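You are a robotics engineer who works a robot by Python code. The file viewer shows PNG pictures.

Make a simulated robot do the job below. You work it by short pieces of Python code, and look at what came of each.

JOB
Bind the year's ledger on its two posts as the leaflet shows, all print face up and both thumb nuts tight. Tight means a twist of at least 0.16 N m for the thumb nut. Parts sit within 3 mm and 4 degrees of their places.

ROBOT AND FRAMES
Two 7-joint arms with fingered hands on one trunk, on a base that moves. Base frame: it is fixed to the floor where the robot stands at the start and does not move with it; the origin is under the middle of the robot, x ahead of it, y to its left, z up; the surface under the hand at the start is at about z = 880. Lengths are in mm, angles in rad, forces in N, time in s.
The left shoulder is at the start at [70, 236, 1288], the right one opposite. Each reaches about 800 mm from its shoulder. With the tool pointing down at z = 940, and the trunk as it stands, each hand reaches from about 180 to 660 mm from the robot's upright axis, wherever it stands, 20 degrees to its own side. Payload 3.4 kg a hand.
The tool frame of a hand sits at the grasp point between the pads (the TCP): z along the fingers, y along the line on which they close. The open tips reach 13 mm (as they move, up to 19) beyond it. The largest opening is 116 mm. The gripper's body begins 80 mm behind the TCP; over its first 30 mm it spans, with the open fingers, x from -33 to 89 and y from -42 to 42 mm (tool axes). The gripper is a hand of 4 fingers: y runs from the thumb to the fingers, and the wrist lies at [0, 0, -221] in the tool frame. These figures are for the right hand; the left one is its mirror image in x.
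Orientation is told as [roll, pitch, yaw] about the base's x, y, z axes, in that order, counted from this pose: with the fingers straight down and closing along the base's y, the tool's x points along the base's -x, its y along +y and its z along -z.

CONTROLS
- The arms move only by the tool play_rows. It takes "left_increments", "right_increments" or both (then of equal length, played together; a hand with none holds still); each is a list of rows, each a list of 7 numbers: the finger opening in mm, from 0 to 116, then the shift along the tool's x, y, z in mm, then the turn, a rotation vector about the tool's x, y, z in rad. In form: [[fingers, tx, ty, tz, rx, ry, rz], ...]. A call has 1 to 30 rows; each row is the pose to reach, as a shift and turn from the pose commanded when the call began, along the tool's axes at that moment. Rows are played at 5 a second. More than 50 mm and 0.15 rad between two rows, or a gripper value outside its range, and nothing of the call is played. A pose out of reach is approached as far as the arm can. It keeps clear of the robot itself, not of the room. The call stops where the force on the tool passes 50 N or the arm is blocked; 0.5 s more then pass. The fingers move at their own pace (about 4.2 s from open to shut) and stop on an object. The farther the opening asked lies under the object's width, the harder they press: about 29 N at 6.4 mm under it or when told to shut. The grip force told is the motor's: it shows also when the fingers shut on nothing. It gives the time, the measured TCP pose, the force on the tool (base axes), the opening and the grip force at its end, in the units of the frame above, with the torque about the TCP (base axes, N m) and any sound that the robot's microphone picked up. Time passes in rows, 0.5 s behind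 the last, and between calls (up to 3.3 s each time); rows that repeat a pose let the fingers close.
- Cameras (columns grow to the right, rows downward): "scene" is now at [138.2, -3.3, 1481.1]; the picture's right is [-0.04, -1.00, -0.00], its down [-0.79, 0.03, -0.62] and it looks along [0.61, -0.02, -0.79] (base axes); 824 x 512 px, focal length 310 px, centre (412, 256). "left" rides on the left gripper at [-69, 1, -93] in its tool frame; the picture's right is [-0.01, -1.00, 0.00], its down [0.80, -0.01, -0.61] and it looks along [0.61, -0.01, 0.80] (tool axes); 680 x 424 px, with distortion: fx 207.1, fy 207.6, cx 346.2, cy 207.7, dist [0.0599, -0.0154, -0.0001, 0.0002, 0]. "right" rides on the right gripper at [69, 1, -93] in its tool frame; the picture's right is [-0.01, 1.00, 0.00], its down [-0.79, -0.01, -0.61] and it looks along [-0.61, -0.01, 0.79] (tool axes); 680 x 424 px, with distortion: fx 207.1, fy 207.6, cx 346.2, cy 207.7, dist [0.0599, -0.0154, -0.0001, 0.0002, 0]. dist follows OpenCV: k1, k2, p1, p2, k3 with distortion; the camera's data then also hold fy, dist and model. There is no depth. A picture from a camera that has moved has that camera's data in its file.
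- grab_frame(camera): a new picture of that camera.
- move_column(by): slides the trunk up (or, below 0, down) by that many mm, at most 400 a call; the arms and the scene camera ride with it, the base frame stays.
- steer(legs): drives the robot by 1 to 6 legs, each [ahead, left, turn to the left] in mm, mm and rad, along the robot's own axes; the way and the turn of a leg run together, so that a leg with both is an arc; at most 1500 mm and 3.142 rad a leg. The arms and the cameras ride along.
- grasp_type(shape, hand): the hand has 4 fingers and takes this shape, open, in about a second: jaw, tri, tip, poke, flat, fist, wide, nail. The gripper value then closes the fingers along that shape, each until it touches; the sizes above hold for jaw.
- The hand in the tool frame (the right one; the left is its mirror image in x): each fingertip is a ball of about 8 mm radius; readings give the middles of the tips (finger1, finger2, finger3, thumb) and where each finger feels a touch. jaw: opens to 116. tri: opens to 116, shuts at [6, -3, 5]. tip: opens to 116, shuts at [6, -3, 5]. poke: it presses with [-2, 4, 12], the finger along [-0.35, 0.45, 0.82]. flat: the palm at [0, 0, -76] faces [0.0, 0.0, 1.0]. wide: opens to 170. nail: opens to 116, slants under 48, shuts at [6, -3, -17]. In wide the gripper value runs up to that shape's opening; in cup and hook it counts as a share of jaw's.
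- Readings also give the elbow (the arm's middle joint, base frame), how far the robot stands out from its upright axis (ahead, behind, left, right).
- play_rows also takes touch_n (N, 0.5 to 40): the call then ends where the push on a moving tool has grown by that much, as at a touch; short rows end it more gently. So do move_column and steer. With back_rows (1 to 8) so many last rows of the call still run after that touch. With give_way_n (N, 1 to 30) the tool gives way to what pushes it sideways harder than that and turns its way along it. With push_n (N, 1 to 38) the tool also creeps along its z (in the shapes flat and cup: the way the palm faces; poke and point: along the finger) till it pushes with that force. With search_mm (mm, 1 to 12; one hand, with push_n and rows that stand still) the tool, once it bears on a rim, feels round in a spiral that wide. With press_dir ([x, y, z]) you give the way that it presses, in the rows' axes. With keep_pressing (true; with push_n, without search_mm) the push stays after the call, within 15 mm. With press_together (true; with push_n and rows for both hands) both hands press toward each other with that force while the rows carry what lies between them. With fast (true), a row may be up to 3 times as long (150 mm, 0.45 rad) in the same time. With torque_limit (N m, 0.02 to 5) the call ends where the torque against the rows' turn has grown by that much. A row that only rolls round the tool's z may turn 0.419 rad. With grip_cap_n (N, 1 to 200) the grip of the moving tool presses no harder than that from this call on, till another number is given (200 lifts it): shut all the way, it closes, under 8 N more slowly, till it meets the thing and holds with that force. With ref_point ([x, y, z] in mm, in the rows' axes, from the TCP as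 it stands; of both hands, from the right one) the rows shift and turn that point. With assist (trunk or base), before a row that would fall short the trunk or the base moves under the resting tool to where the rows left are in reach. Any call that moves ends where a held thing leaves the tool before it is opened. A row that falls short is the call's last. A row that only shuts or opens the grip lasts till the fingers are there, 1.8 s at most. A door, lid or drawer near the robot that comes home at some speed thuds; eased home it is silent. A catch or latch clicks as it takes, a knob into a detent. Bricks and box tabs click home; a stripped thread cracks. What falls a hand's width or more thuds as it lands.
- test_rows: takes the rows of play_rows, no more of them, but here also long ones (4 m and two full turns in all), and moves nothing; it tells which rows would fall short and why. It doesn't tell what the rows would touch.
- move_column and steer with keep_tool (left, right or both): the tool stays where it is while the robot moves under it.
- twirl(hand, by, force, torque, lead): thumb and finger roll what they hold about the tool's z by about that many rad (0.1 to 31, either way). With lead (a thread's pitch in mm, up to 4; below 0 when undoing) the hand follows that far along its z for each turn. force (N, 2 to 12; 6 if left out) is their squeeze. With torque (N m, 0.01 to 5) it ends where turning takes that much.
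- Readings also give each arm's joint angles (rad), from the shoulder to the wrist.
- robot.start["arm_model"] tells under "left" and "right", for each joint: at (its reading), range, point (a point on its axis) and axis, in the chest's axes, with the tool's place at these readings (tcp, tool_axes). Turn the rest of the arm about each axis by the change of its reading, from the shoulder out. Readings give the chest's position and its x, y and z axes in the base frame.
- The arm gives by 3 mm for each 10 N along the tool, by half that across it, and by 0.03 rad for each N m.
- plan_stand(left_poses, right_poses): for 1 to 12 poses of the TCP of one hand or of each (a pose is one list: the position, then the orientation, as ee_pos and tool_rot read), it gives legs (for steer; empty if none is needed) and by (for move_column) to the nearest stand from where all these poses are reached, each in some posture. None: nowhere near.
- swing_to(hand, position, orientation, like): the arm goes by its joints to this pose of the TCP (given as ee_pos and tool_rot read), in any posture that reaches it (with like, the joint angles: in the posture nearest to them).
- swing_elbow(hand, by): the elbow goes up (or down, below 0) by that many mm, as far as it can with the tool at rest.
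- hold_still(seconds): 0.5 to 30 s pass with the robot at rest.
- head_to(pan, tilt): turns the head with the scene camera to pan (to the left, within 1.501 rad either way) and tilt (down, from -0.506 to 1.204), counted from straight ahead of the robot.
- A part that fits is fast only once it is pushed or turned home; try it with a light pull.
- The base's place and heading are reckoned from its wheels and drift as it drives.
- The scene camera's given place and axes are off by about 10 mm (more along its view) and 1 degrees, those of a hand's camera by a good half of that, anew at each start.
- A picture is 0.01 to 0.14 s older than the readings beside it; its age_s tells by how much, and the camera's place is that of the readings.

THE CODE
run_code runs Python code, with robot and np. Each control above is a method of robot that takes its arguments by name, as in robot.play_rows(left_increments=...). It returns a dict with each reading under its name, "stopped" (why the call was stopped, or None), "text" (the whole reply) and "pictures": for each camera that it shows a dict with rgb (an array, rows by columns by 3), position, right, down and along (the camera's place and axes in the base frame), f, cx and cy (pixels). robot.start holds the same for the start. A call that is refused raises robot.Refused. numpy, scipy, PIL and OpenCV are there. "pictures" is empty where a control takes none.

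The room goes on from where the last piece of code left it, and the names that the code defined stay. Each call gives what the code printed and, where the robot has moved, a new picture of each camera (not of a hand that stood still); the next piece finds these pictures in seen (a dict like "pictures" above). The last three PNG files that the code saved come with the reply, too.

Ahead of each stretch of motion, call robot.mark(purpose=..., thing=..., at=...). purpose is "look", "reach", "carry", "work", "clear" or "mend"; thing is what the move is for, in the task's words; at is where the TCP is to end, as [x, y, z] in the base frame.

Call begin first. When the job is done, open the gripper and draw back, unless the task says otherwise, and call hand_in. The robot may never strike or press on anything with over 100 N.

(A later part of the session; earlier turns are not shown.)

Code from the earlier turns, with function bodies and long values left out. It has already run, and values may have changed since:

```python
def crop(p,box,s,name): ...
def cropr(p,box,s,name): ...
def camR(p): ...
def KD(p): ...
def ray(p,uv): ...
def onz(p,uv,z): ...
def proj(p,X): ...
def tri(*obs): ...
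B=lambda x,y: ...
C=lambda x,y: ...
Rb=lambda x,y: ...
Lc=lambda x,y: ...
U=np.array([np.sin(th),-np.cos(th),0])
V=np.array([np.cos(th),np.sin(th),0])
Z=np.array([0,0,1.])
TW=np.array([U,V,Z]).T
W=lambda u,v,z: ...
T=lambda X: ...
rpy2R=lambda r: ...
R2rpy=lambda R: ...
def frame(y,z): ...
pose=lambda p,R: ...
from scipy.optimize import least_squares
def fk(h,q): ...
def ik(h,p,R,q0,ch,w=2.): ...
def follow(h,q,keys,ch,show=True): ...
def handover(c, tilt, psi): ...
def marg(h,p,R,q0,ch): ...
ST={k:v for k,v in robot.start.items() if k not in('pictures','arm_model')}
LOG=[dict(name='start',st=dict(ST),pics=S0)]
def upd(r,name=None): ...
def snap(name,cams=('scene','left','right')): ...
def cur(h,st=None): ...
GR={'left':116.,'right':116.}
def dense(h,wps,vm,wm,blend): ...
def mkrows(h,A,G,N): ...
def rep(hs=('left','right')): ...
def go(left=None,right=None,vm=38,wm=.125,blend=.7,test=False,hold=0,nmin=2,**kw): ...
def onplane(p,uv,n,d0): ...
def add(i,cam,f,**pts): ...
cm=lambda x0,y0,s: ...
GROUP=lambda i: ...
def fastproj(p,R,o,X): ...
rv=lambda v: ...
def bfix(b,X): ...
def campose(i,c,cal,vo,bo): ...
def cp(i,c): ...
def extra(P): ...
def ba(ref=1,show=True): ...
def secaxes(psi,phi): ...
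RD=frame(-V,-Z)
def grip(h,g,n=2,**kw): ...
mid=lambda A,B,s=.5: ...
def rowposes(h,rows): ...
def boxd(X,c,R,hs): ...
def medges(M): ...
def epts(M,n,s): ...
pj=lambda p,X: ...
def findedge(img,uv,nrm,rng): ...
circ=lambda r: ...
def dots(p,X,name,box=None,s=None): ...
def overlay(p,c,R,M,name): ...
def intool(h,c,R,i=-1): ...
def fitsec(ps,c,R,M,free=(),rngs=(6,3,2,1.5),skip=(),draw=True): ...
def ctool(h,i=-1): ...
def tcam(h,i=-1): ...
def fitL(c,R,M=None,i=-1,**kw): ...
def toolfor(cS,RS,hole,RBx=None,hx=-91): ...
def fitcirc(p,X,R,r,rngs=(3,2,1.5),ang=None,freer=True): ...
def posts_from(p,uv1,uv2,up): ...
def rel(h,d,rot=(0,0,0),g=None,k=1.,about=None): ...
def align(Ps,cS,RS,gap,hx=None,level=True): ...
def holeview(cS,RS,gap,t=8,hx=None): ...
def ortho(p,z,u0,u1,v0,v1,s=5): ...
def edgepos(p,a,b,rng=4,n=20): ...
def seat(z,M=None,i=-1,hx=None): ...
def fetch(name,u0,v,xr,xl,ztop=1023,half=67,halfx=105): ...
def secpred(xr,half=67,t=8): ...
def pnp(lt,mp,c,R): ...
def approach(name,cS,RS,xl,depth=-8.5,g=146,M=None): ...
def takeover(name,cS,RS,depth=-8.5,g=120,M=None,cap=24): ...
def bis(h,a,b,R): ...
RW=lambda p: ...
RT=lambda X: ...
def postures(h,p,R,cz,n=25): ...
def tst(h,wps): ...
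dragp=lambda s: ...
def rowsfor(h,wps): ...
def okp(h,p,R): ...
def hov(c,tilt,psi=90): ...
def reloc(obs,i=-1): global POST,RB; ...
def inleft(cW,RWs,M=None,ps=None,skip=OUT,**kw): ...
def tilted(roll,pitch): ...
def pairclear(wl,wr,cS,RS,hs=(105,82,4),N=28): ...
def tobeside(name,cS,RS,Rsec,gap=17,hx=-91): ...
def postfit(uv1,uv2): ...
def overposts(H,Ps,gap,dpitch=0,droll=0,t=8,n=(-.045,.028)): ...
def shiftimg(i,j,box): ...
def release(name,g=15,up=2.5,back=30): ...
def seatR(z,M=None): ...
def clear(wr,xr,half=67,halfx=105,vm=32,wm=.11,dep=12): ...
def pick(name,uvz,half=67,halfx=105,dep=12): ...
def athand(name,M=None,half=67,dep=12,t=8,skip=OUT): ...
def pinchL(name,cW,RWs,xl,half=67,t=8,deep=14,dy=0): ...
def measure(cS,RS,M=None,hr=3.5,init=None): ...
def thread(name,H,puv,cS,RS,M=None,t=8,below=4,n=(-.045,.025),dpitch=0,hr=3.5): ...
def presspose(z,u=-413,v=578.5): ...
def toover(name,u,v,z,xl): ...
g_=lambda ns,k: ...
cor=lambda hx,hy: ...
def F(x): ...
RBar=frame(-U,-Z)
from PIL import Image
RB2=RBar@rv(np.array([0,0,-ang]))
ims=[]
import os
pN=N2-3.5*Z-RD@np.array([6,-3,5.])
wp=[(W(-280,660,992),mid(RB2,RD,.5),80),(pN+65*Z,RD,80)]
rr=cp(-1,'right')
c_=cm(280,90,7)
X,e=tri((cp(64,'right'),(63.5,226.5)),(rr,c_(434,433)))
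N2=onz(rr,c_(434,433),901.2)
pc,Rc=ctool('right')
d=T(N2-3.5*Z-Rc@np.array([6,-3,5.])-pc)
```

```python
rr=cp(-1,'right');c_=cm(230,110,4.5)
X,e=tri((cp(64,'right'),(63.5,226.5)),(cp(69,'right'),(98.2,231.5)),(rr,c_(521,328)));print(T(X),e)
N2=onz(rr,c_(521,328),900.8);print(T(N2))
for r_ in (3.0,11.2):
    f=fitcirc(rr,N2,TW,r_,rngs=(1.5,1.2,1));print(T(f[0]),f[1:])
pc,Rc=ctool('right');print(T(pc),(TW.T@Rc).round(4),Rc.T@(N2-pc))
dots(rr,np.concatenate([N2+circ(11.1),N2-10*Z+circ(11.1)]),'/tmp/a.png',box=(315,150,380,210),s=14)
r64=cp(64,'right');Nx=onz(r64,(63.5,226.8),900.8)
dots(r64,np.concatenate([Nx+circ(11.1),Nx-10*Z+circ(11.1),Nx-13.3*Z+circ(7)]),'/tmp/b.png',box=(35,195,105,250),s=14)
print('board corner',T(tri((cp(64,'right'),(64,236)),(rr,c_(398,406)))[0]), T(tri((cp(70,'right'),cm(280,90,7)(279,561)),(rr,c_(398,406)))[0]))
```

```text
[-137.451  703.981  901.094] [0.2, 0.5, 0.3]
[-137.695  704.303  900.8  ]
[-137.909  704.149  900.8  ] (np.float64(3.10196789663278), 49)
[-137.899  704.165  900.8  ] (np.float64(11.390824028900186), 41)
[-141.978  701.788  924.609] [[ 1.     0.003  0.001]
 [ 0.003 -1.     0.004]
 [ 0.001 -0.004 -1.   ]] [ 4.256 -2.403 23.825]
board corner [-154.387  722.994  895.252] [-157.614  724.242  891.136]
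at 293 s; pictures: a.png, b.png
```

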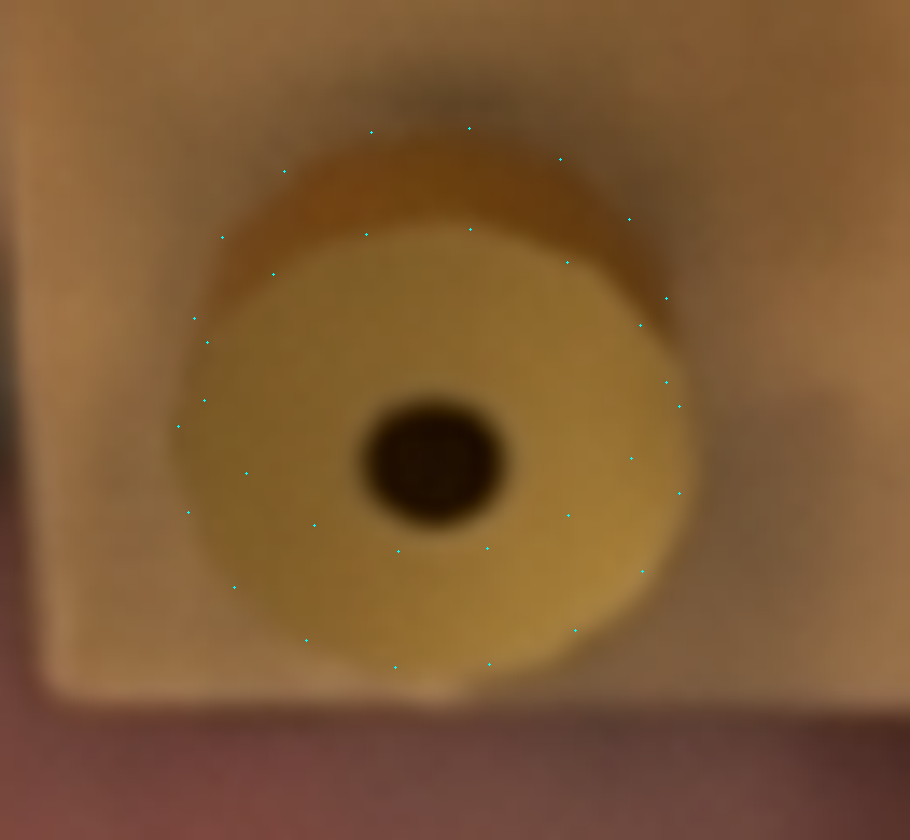

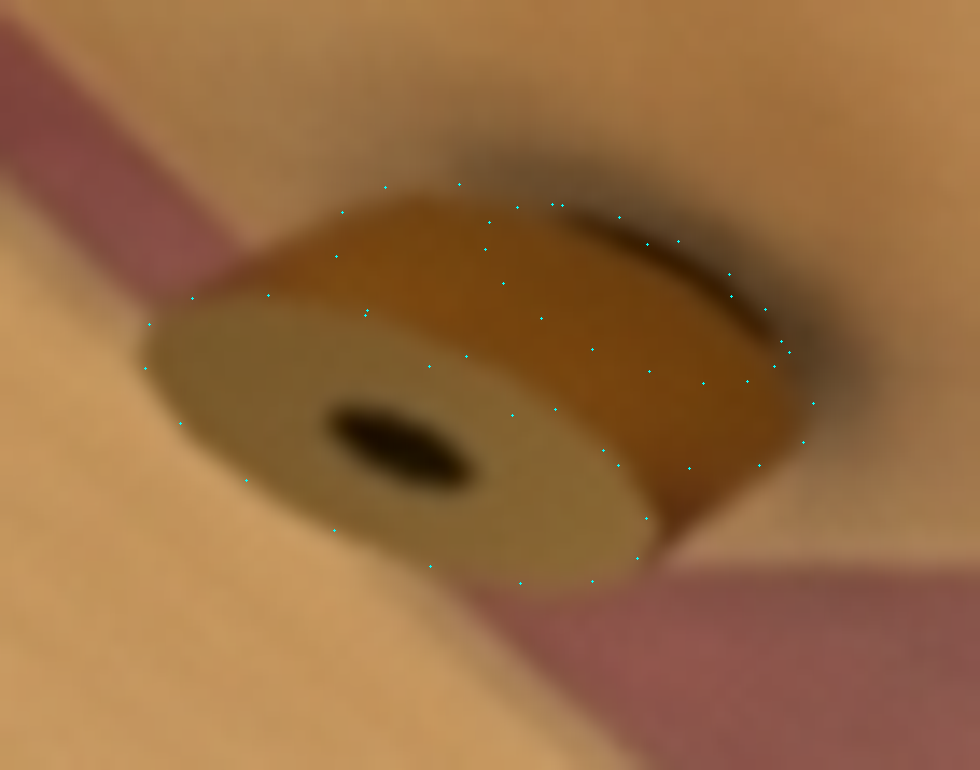

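```python
robot.mark(purpose='reach',thing='thumb nut',at=[float(x) for x in W(-156.8,704.1,902.8)])
go(right=[rel('right',(-13,2.1,-10),g=32,k=.35),rel('right',(-14.9,2.3,-21.6),g=32,k=.25)],blend=.2)
print(ST['right_fingertips'],ST['text'].count('touch'))
snap('nut2 between')
tc=tcam('right');pc,Rc=ctool('right');print(T(pc))
def nutfit(X0,i=-1):
    tc=tcam('right',i);X=np.array(X0,float)
    f=fitcirc(tc,X,np.eye(3),3.1,rngs=(3.5,2,1.2));g=fitcirc(tc,f[0],np.eye(3),11.4,rngs=(2,1.2,1))
    k=11.4/g[1];Xs=tc['position']+(f[0]-tc['position'])*k
    print('hole',f[0].round(2),round(f[1],2),f[2],'rim',g[0].round(2),round(g[1],2),g[2],'by size',Xs.round(2));return f[0]
Xn=nutfit([19,0,pc[2]-900.8])
dots(tc,np.concatenate([Xn+circ(11.4),Xn+circ(3.1),[[19,24,4.7],[19,-24,4.7]]]),'/tmp/a.png',box=(280,130,425,225),s=7)
```

```text
right uvz [-158.   705.4  901.9] y [ 0.003 -1.    -0.004] z [ 0.001  0.004 -1.   ] F [-0.3 -0.9  0.4] M [-0.04 -0.02 -0.02] w 32.7 gf 0.0 q [ 1.37  0.86 -1.8   1.42 -1.66  1.17  0.85]
stopped None t 294.1
[[19.0, 24.3, 5.7], [-19.2, 24.2, 5.3], [-18.6, -23.3, 3.3], [18.4, -24.1, 3.8]] 0
snap 72 nut2 between
[-155.878  704.61   901.376]
hole [19.33 -0.05  0.58] 3.11 49 rim [19.23  0.05  0.58] 11.28 41 by size [18.78 -0.03  1.54]
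at 294 s; pictures: scene, right, a.png
```

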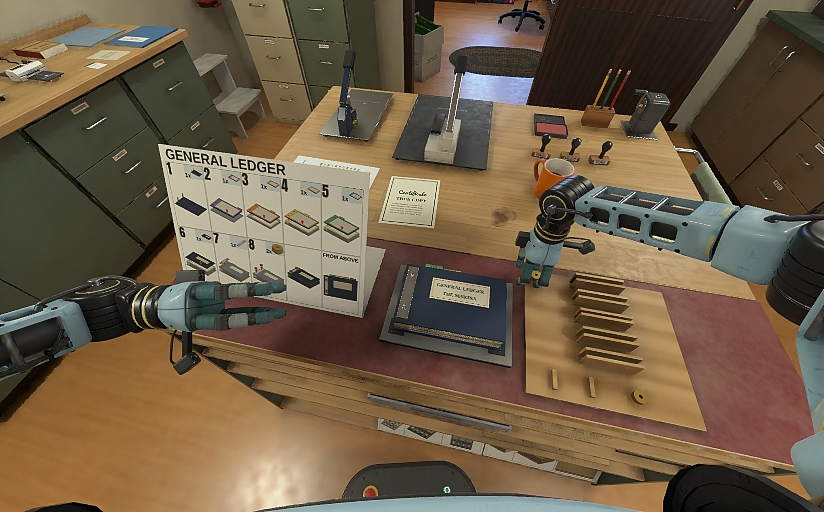

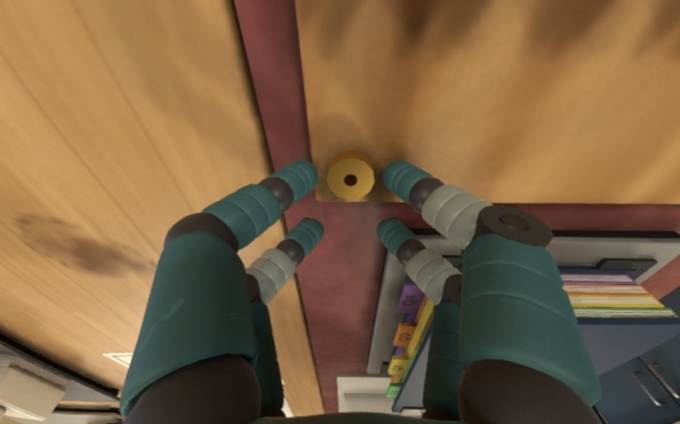

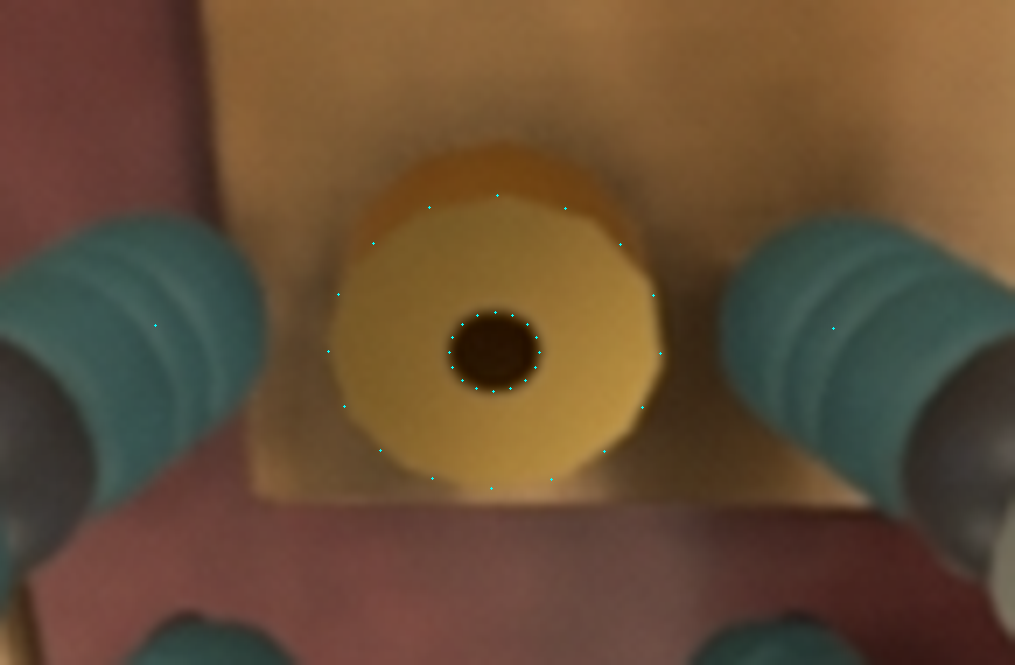

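```python
grip('right',14,3,grip_cap_n=12)
snap('nut2 gripped');tc=tcam('right')
Xn=nutfit([19,0,1.2])
dots(tc,np.concatenate([Xn+circ(11.4),Xn+circ(3.1)]),'/tmp/a.png',box=(280,130,425,255),s=7)
```

```text
right uvz [-158.2  705.3  901.9] y [ 0.003 -1.    -0.006] z [ 0.001  0.006 -1.   ] F [ 0.5  0.9 -0.4] M [ 0.01 -0.01 -0.02] w 16.7 gf 11.5 q [ 1.37  0.86 -1.8   1.42 -1.66  1.17  0.86]
stopped None t 295.6
{'right_fingertips': [[18.5, 16.4, 5.3], [-19.4, 4.9, 1.2], [-18.9, -6.4, 1.0], [18.3, -17.2, 3.9]], 'right_touch': [[18.1, 11.1, 5.8], None, None, [18.7, -11.2, 3.8]]}
snap 73 nut2 gripped
hole [18.86  0.09  1.2 ] 3.18 49 rim [18.77  0.15  1.2 ] 11.42 31 by size [18.94  0.08  1.07]
at 296 s; pictures: scene, right, a.png
```

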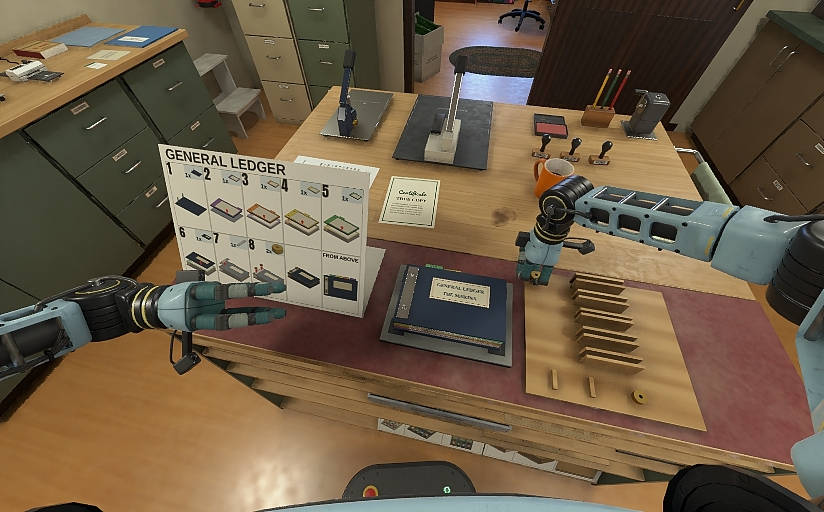

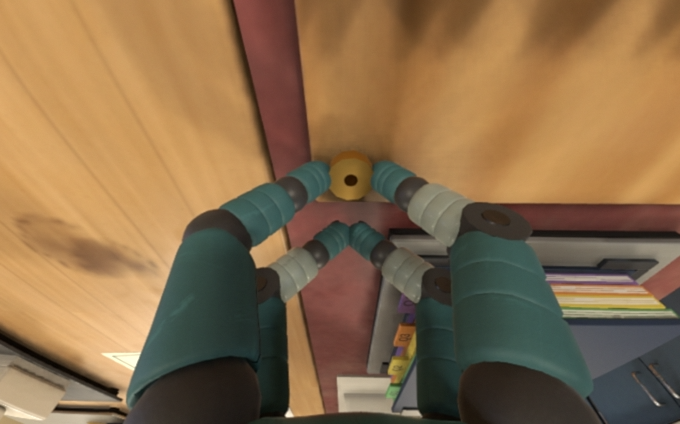

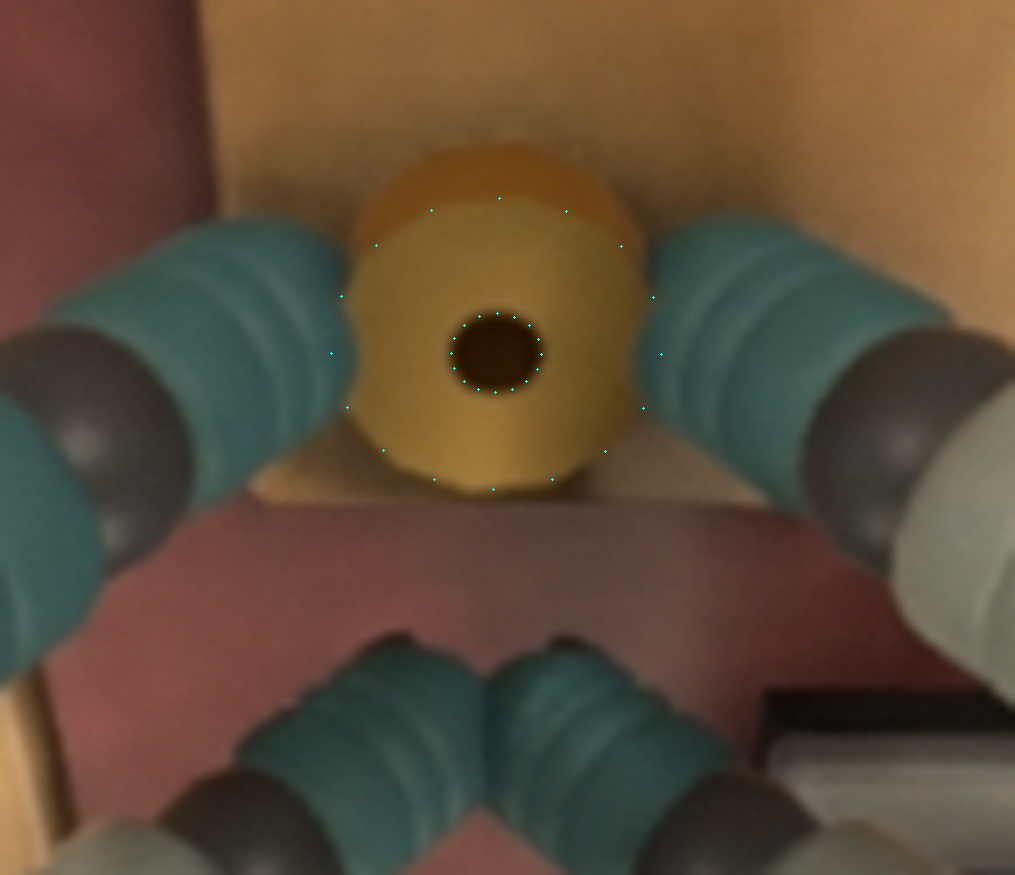

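```python
r69=cp(69,'right');s69=cp(69,'scene');l69=cp(69,'left')
print('leaflet foot',[ (T(x) if i==0 else x) for i,x in enumerate(tri((r69,(508,11)),(s69,(362.5,316)),(l69,(643,65))))])
print('leaflet top',[ (T(x) if i==0 else x) for i,x in enumerate(tri((cp(64,'scene'),(370,172.5)),(cp(64,'left'),(422,248))))])
for q in [(362.5,316),(366,250),(370,172.5)]:
    o,d=ray(s69,q);print(T(o),T(d),[T(onz(s69,q,z)).round() for z in (885,1020,1142)])
RF=frame(U,-Z);NT=np.array([18.9,0.1,13.2])
PF=W(-408.2,621.2,945.3);PN=W(-408.2,541.2,945.3)
ph=PF+22*Z-6*V-RF@NT;print(T(ph))
wp=[rel('right',(0,0,30),k=.5),(W(-200,680,980),mid(RD,RF,.15),None),(W(-340,615,992),mid(RD,RF,.8),None),(ph,RF,None,.8)]
go(right=wp,test=True)
print(tst('right',[(ph,RF,14),(PF-RF@NT,RF,14),(PF-RD@NT,RD,14),(PF-RBar@NT,RBar,14)]))
```

```text
leaflet foot [array([-497.092,  527.14 ,  886.101]), [1.8, 2.3, 1.0]]
leaflet top [array([-497.098,  698.094, 1118.069]), [10.4, 10.4]]
[-334.556  257.662 1480.381] [-0.242  0.404 -0.882] [array([-498.,  530.,  885.]), array([-461.,  468., 1020.]), array([-427.,  413., 1142.])]
[-334.556  257.662 1480.381] [-0.27   0.577 -0.77 ] [array([-544.,  704.,  885.]), array([-496.,  603., 1020.]), array([-453.,  511., 1142.])]
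[-334.556  257.662 1480.381] [-0.289  0.747 -0.599] [array([-622., 1000.,  885.]), array([-557.,  832., 1020.]), array([-498.,  679., 1142.])]
[-408.3  596.3  980.5]
18 rows; every row is in reach
right fingertips at the last pose, as now bent (base frame): [[693.0, 226.0, 976.0], [659.0, 246.0, 980.0], [662.0, 258.0, 980.0], [701.0, 258.0, 977.0]]
every row is in reach
at 296 s; pictures: scene
```

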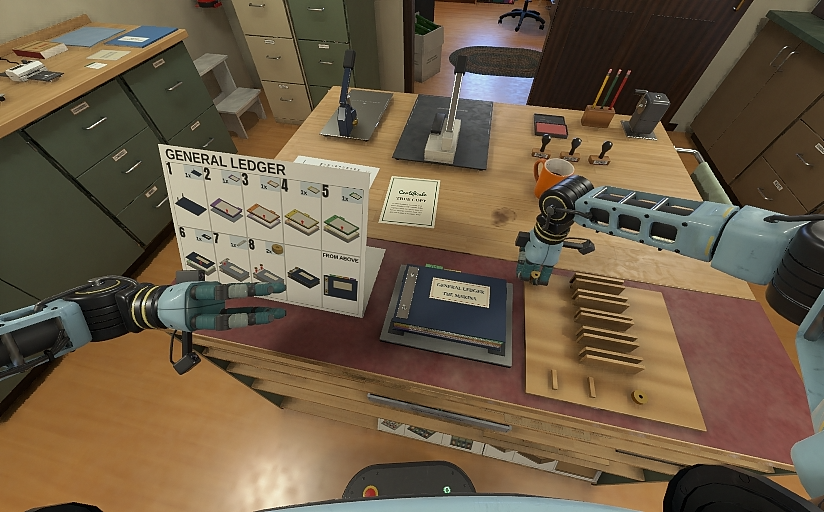

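```python
robot.mark(purpose='carry',thing='thumb nut',at=[float(x) for x in PF-RF@NT])
go(right=wp)
snap('nut2 over post');tc=tcam('right');pc,Rc=ctool('right');print(T(pc),(TW.T@Rc).round(4))
Xn=nutfit([19,0,1.2])
dots(tc,np.concatenate([Xn+circ(11.4),Xn+circ(3.1),(PF+circ(2.1)-pc)@Rc,(PN+circ(2.1)-pc)@Rc]),'/tmp/a.png',box=(280,80,425,270),s=6)
crop(cp(-1,'left'),(420,50,550,180),7,'/tmp/b.png')
```

```text
right uvz [-407.   595.6  980.3] y [ 1.    -0.003  0.001] z [ 0.001 -0.004 -1.   ] F [0.3 0.7 0. ] M [ 0.01 -0.01 -0.04] w 16.3 gf 10.8 q [ 1.52  0.3  -1.76  1.49 -1.61  1.36 -0.11]
stopped None t 300.1
snap 74 nut2 over post
[-407.544  595.643  981.161] [[ 0.003  1.     0.003]
 [ 1.    -0.003 -0.004]
 [-0.004  0.003 -1.   ]]
hole [18.92  0.24  1.2 ] 3.21 49 rim [19.03  0.07  1.2 ] 11.44 29 by size [19.07  0.23  0.93]
at 300 s; pictures: scene, right, a.png, b.png
```

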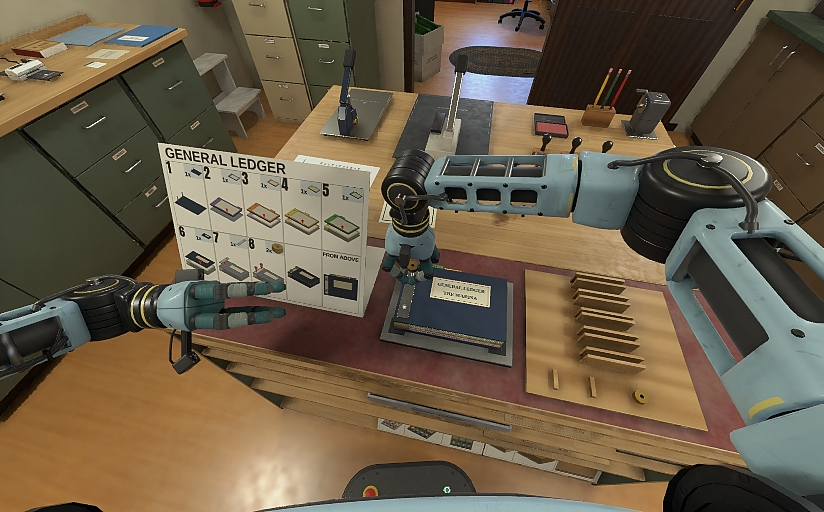

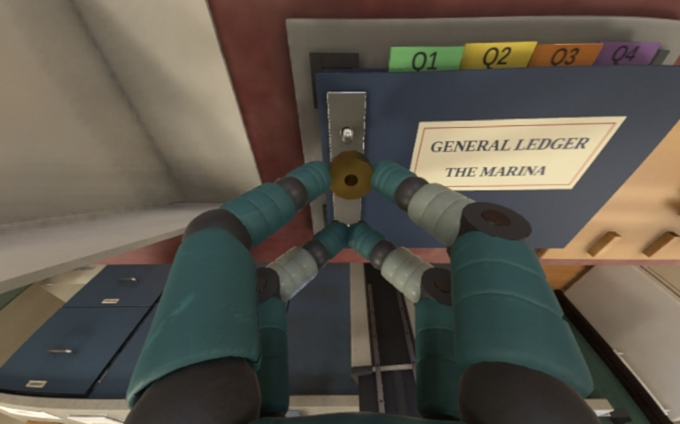

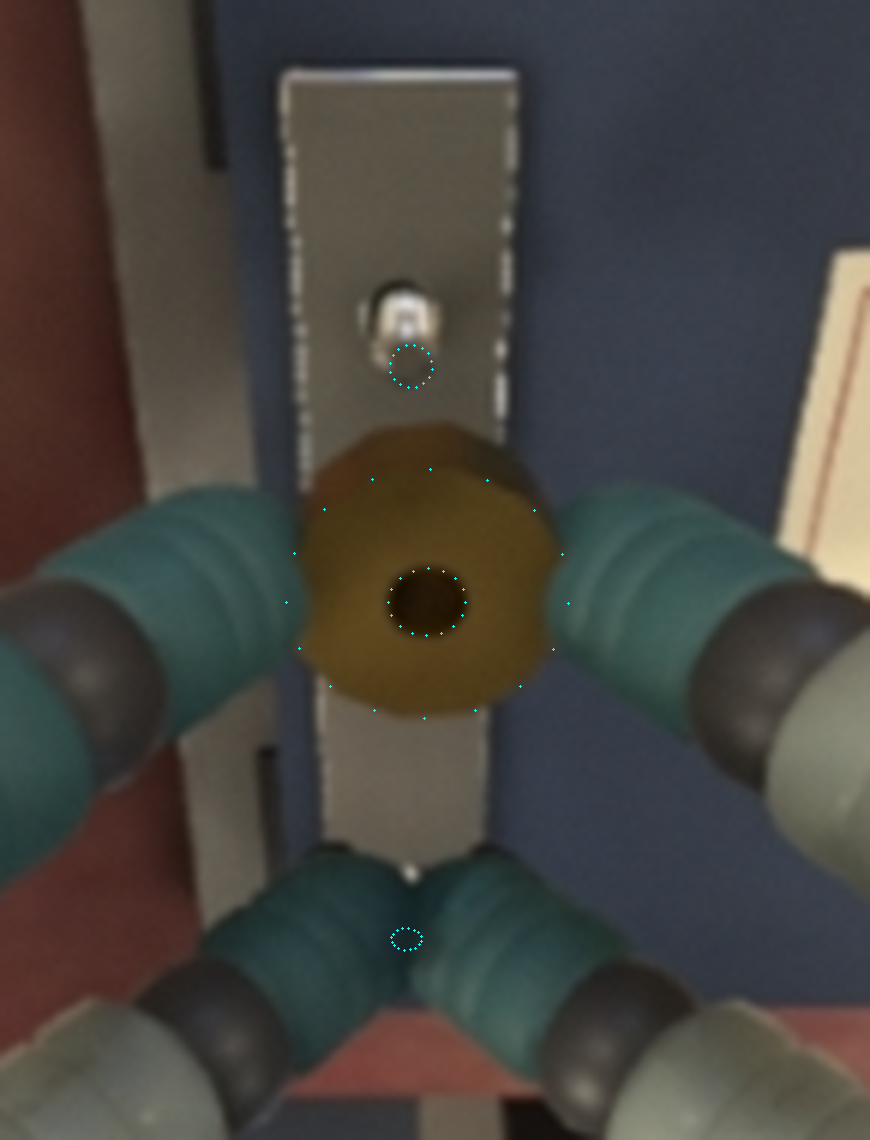

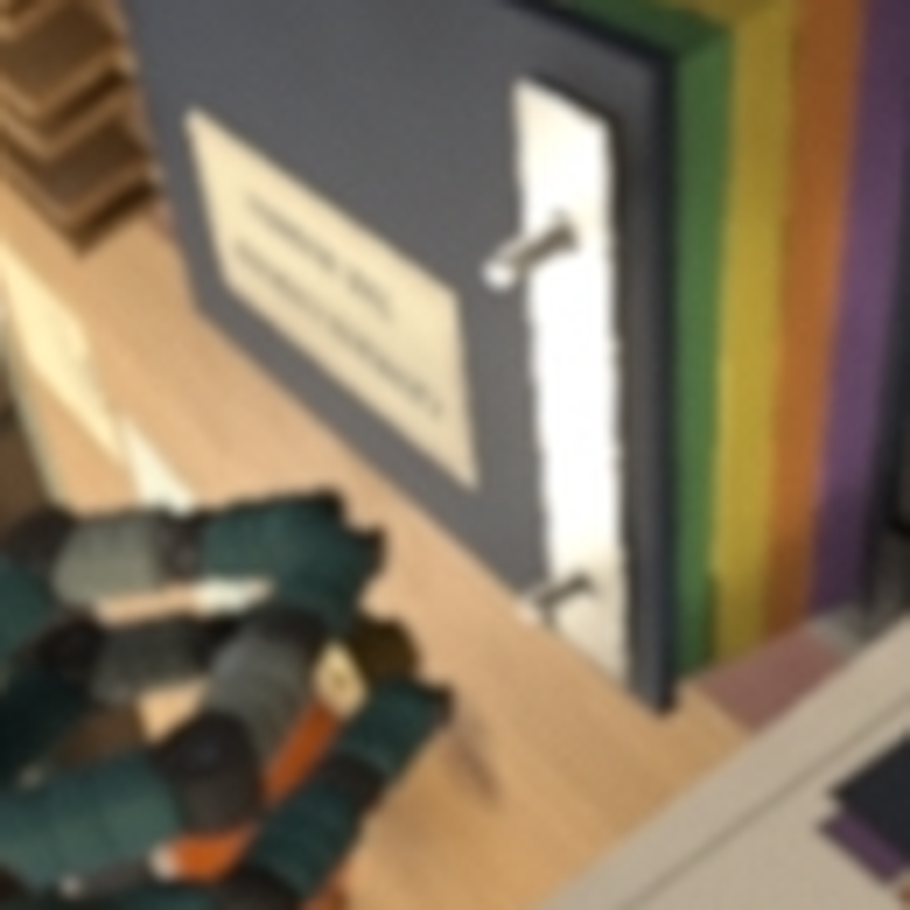

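```python
c_=cm(280,0,4);r69=cp(69,'right')
Hh=posts_from(r69,c_(359,170),c_(327,738),Z);print([T(h) for h in Hh]); print('near tip',T(onz(r69,c_(371,162),945.3)))
zc=Hh[0][2]-3
def quadedges(p,C,rngs=(3,1.5),n=30):
    img=p['rgb'].astype(float);out=[]
    for a,b in zip(C,np.roll(C,-1,0)):
        s=np.linspace(.05,.95,n)[:,None];X=a+(b-a)*s;uv=pj(p,X);t=pj(p,X+(b-a)*.01)-uv;nr=np.c_[-t[:,1],t[:,0]]/np.linalg.norm(t,axis=1)[:,None]
        ins=(uv[:,0]>6)&(uv[:,0]<674)&(uv[:,1]>6)&(uv[:,1]<418)
        q,ok=findedge(img,uv[ins],nr[ins],rngs) if ins.any() else (np.zeros((0,2)),np.zeros(0,bool))
        out.append((s[ins][ok],q[ok],nr[ins][ok]))
    return out
def rect(x,z):
    u,v,a,b,th=x;c,s=np.cos(th),np.sin(th);return np.array([W(u+c*i*a/2-s*j*b/2,v+s*i*a/2+c*j*b/2,z) for i,j in[(-1,-1),(1,-1),(1,1),(-1,1)]])
def eres(p,C,E): return np.concatenate([((pj(p,a+(b-a)*s)-q)*nr).sum(1) for (a,b),(s,q,nr) in zip(zip(C,np.roll(C,-1,0)),E) if len(s)])
C0=np.array([T(onz(r69,q,zc)) for q in[(293,118),(85,114),(137,187)]]);print(C0)
x=np.array([*(C0[0]+C0[2])[:2]/2,C0[1][0]-C0[0][0],C0[2][1]-C0[1][1],0])
for rg in(3,2,1.5):
    E=quadedges(r69,rect(x,zc),rg);s=least_squares(lambda x:eres(r69,rect(x,zc),E),x,loss='cauchy',f_scale=.25,x_scale=[1,1,1,1,.01]);x=s.x
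print(x,(abs(s.fun)<.3).sum(),len(s.fun));LAB=rect(x,zc)
def locate(i=-1,rngs=(4,2,1.5)):
    "correction of the right tool's pose from the label"
    p=cp(i,'right');pc,Rc=ctool('right',i);x=np.zeros(6)
    def mv(x):
        Q=rv(x[3:]);q=dict(p);q.update(position=pc+x[:3]+Q@(p['position']-pc),right=Q@p['right'],down=Q@p['down'],along=Q@p['along']);return q
    for rg in rngs:
        E=quadedges(mv(x),LAB,rg);s=least_squares(lambda x:np.r_[eres(mv(x),LAB,E),x[3:]*300,x[:3]*.05],x,loss='soft_l1' if rg>3 else 'cauchy',f_scale=.3,x_scale=[1,1,1,.01,.01,.01]);x=s.x
    print('corr',T(x[:3]).round(2),T(x[3:]*1000).round(1),(abs(s.fun[:-6])<.3).sum(),len(s.fun)-6)
    return mv(x),pc+x[:3],rv(x[3:])@Rc
for i in (66,67,68,69,74):
    p,pc,Rc=locate(i)
    if i==66: print('posts',T(onz(p,cm(280,0,4)(523,149),945.3)),T(onz(p,cm(280,0,4)(416.6,812),945.3)))
c_=cm(280,80,6)
print('far tip',T(onz(p,c_(404,363),945.3)),'base',T(onz(p,c_(401,316),zc+3)),'bar end',T(onz(p,c_(281,70),zc+3)),T(onz(p,c_(519,71),zc+3)))
print('nut bottom',T(pc+Rc@NT))
crop(p,(330,118,365,153),24,'/tmp/a.png')
```

```text
[array([-408.469,  540.586,  934.73 ]), array([-409.373,  620.581,  934.73 ])]
near tip [-408.894  539.998  945.3  ]
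[[-364.766  576.258  931.73 ]
 [-243.141  577.764  931.73 ]
 [-243.484  627.882  931.73 ]]
[-303.768  602.087  120.946   50.494    0.013] 98 109
corr [-1.   -1.52  0.2 ] [-0.7 -0.4 -1.2] 91 102
posts [-409.237  539.836  945.3  ] [-409.006  620.078  945.3  ]
corr [ 0.03 -0.83  0.22] [-1.3 -0.5 -1.7] 94 102
corr [ 1.29  0.52 -0.11] [-1.8 -1.4 -0.1] 92 95
corr [0.   0.01 0.  ] [-0.2  0.  -0. ] 98 109
corr [-0.14 -1.72 -0.74] [ 0.9 -0.4  3.1] 102 109
far tip [-409.133  620.136  945.3  ] base [-409.381  621.253  934.73 ] bar end [-420.644  643.302  934.73 ] [-398.57   643.297  934.73 ]
nut bottom [-407.528  612.783  967.163]
at 300 s; pictures: a.png
```

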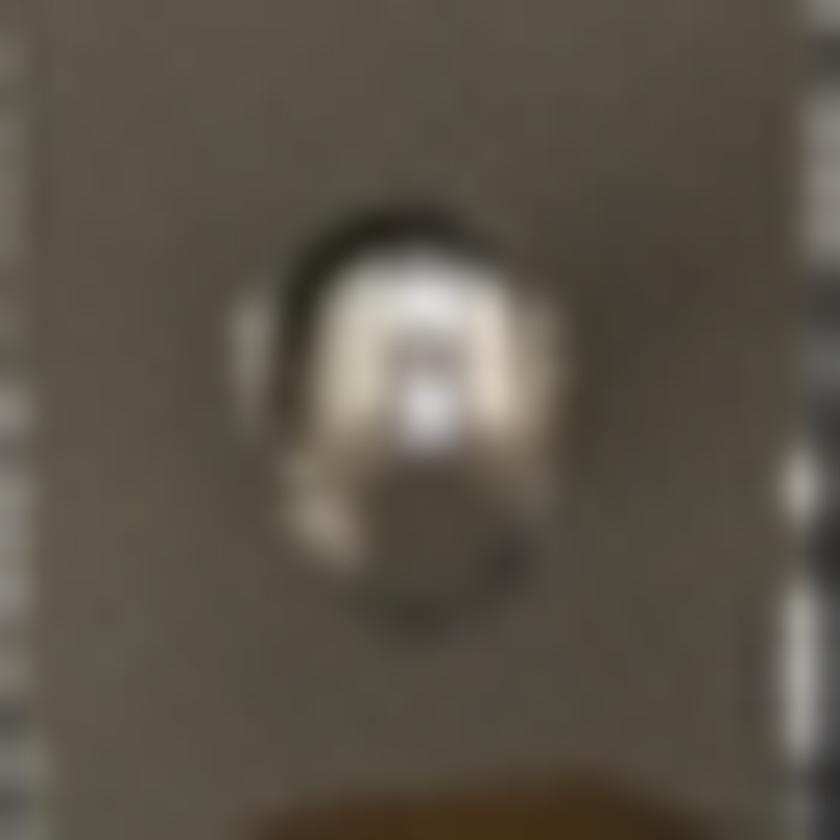

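```python
PF=W(-409.05,620.1,945.3);PN=W(-409.05,540.0,945.3);NT=np.array([18.95,0.2,13.2])
d=T(PF+2.5*Z-(pc+Rc@NT));print(d)
go(right=[rel('right',d*[1,1,.5],rot=(.004,.001,0),k=.3),rel('right',d,rot=(.004,.001,0),k=.2)],blend=.2)
def nutlook(name,P):
    global p,pc,Rc,Xn
    snap(name);tc=tcam('right');p,pc,Rc=locate();Xn=nutfit([19,0,1.2]);d=T(P-(pc+Rc@(Xn+[0,0,12])));print('post - nut bottom',d.round(2),'tool z',T(Rc[:,2]).round(4),'tcp',T(pc).round(2))
    dots(tc,np.concatenate([Xn+circ(11.4),Xn+circ(3.1),Xn+[0,0,9]+circ(11.4)]),'/tmp/a.png',box=(280,100,425,230),s=6)
    crop(cp(-1,'left'),(440,50,550,170),7,'/tmp/b.png');return d
d=nutlook('nut2 on axis',PF)
```

```text
[ -1.622   7.267 -19.363]
right uvz [-408.4  604.4  961.8] y [ 1.    -0.003  0.002] z [ 0.002  0.004 -1.   ] F [ 0.2  0.4 -0.3] M [ 0.03 -0.02  0.  ] w 16.3 gf 10.7 q [ 1.48  0.28 -1.78  1.44 -1.63  1.33 -0.13]
stopped None t 301.5
snap 75 nut2 on axis
corr [ 0.41 -2.14 -0.32] [ 1.8 -5.6  1.8] 84 97
hole [18.91  0.22  1.2 ] 3.2 49 rim [18.9   0.23  1.2 ] 11.36 32 by size [18.72  0.23  1.54]
post - nut bottom [-0.84 -0.39 -2.  ] tool z [ 0.005  0.006 -1.   ] tcp [-408.51  601.5   960.39]
at 302 s; pictures: scene, right, a.png, b.png
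```

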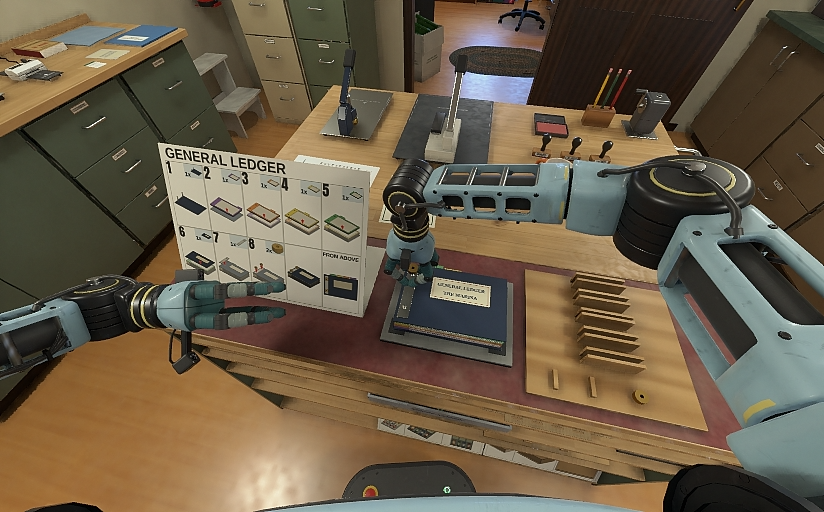

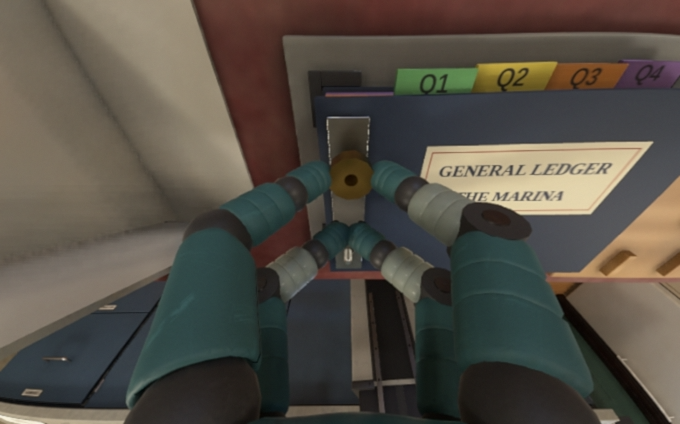

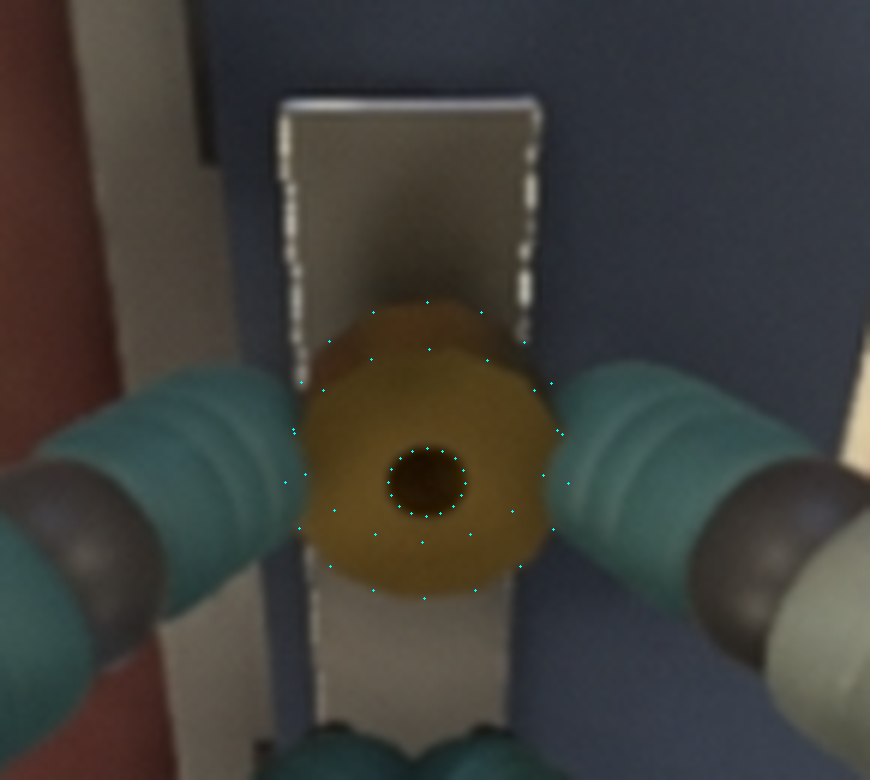

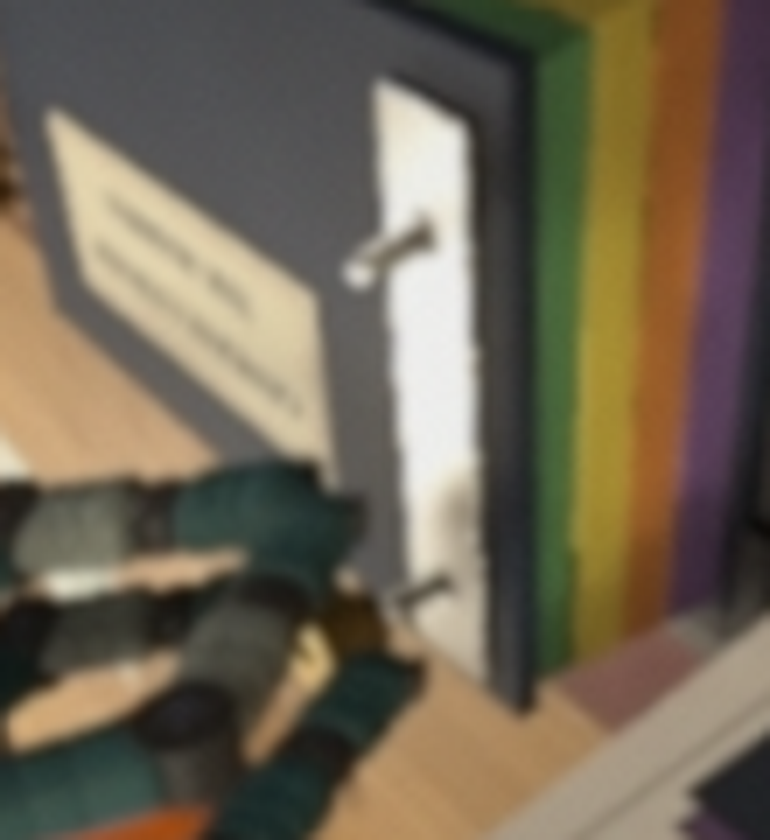

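```python
c_=cm(280,100,6);print(T(onz(p,c_(277,99),zc+3)),T(onz(p,c_(542,100),zc+3)))
go(right=[rel('right',(-.8,-.5,-.8),k=.03),rel('right',(-.8,-.5,-7),k=.035)],blend=0,touch_n=3)
d=nutlook('nut2 touch',PF)
print(ST['text'][:600])
```

```text
[-420.839  643.265  934.73 ] [-398.401  643.238  934.73 ]
right uvz [-409.8  603.2  954.7] y [ 1.    -0.003  0.002] z [ 0.002  0.004 -1.   ] F [ 1.6 -0.1 -0.5] M [-0.03 -0.05  0.  ] w 16.0 gf 9.2 q [ 1.47  0.28 -1.79  1.43 -1.64  1.32 -0.13]
stopped None t 304.0
snap 76 nut2 touch
corr [ 1.05 -1.56  0.29] [ 0.5 -0.7 -0. ] 83 92
hole [19.02 -0.41  1.2 ] 3.18 49 rim [18.97 -0.33  1.2 ] 11.35 28 by size [18.81 -0.4   1.58]
post - nut bottom [ 0.28 -0.29  3.93] tool z [ 0.001  0.005 -1.   ] tcp [-408.96  601.29  954.48]
time: 304.0
left_ee_pos: [554.7, 447.4, 1100.3]
left_tool_rot: [1.572, 0.614, -3.135]
left_ft_force: [1.0, -0.1, 0.0]
left_wrist_torque: [-0.02, 0.02, 0.05]
left_width: 23.7
left_grip_force: 0.0
left_shape: jaw
left_fingertips: [[-18.8, 19.3, 4.6], [18.6, 20.3, 5.2], [19.2, -19.7, 5.3], [-18.1, -19.8, 4.4]]
left_joint angles: [0.986, 1.494, -1.576, 1.944, -0.002, 1.119, 0.365]
left_elbow: [314.5, 771.7, 1260.0]
right_ee_pos: [686.2, 246.9, 954.7]
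right_tool_rot: [0.002, 0.004, 2.887]
right_ft_force: [-0.5, -1.5, -0.5]
right_wrist_torque: [-0.04, 0.04, 0.0]
right_width: 16.0
right_grip_force: 9
at 304 s; pictures: scene, right, a.png, b.png
```

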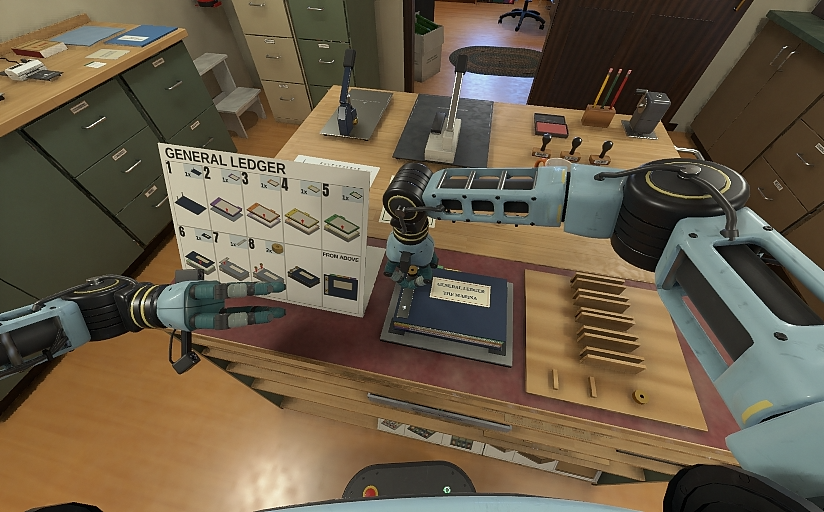

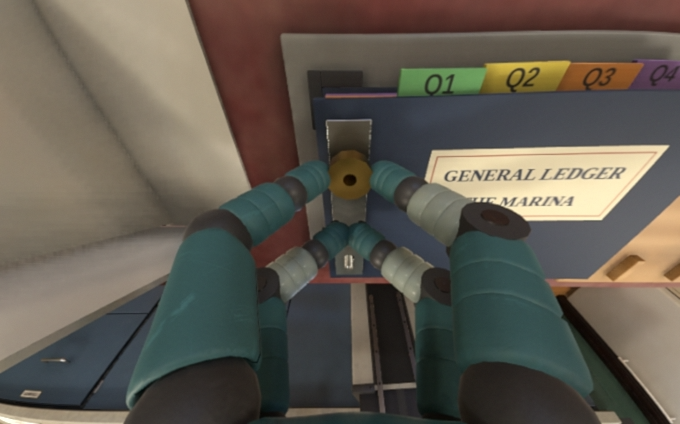

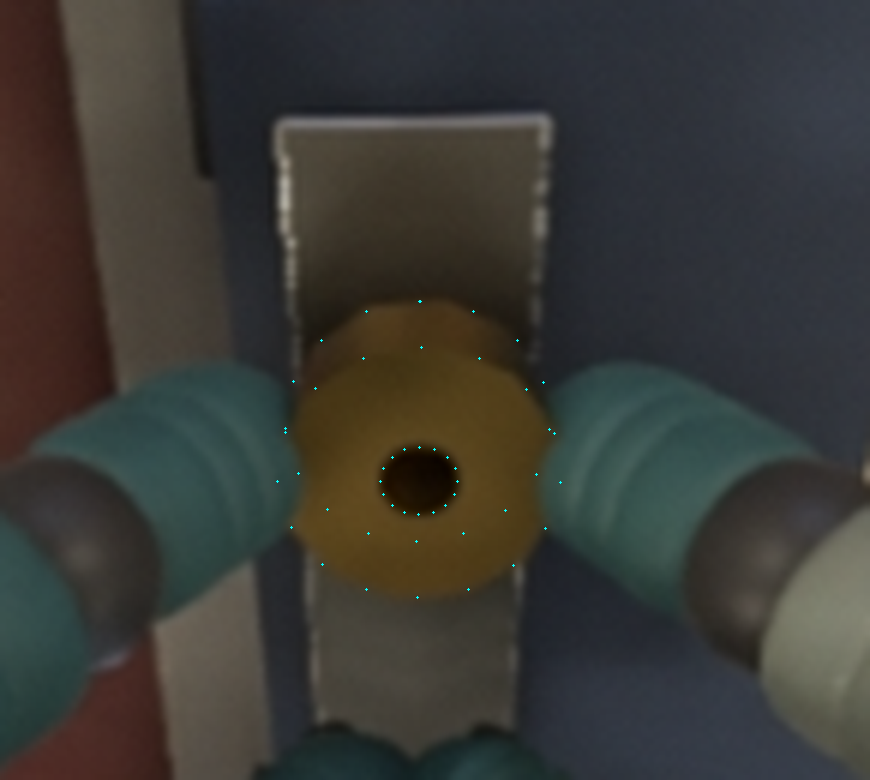

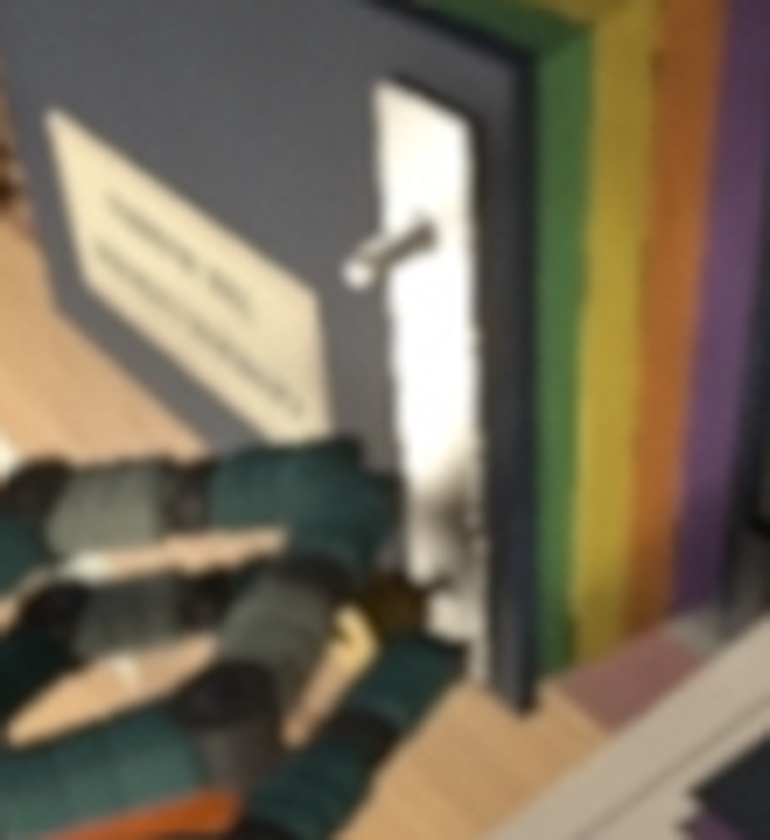

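```python
go(right=[rel('right',(0,-.2,-6),k=.035)],blend=0,touch_n=3)
d=nutlook('nut2 on thread',PF)
print({k:v for k,v in ST.items() if 'sound' in k or 'heard' in k}, ST['text'][-200:])
```

```text
right uvz [-408.7  603.6  952.5] y [ 1.    -0.003  0.002] z [ 0.002  0.004 -1.   ] F [ 1.  -0.5  0.7] M [ 0.02  0.01 -0.01] w 16.2 gf 11.1 q [ 1.47  0.27 -1.79  1.43 -1.64  1.31 -0.13]
stopped stopped in row 7 (right hand): the force on the tool changed by as much as was asked; the commanded pose now lies on the row's line, as far along as the tool got t 305.8
snap 77 nut2 on thread
corr [ 0.23 -1.71 -0.3 ] [ 0.5 -0.3 -0.2] 83 92
hole [18.74 -0.19  1.2 ] 3.19 49 rim [18.72 -0.22  1.2 ] 11.43 30 by size [18.88 -0.19  0.95]
post - nut bottom [ 0.04 -0.09  6.24] tool z [ 0.001  0.005 -1.   ] tcp [-408.96  601.38  952.16]
{}  1.0]]
head pan, tilt: [-0.037, 0.906]
stopped in row 7 (right hand): the force on the tool changed by as much as was asked; the commanded pose now lies on the row's line, as far along as the tool got
at 306 s; pictures: scene, a.png, b.png
```

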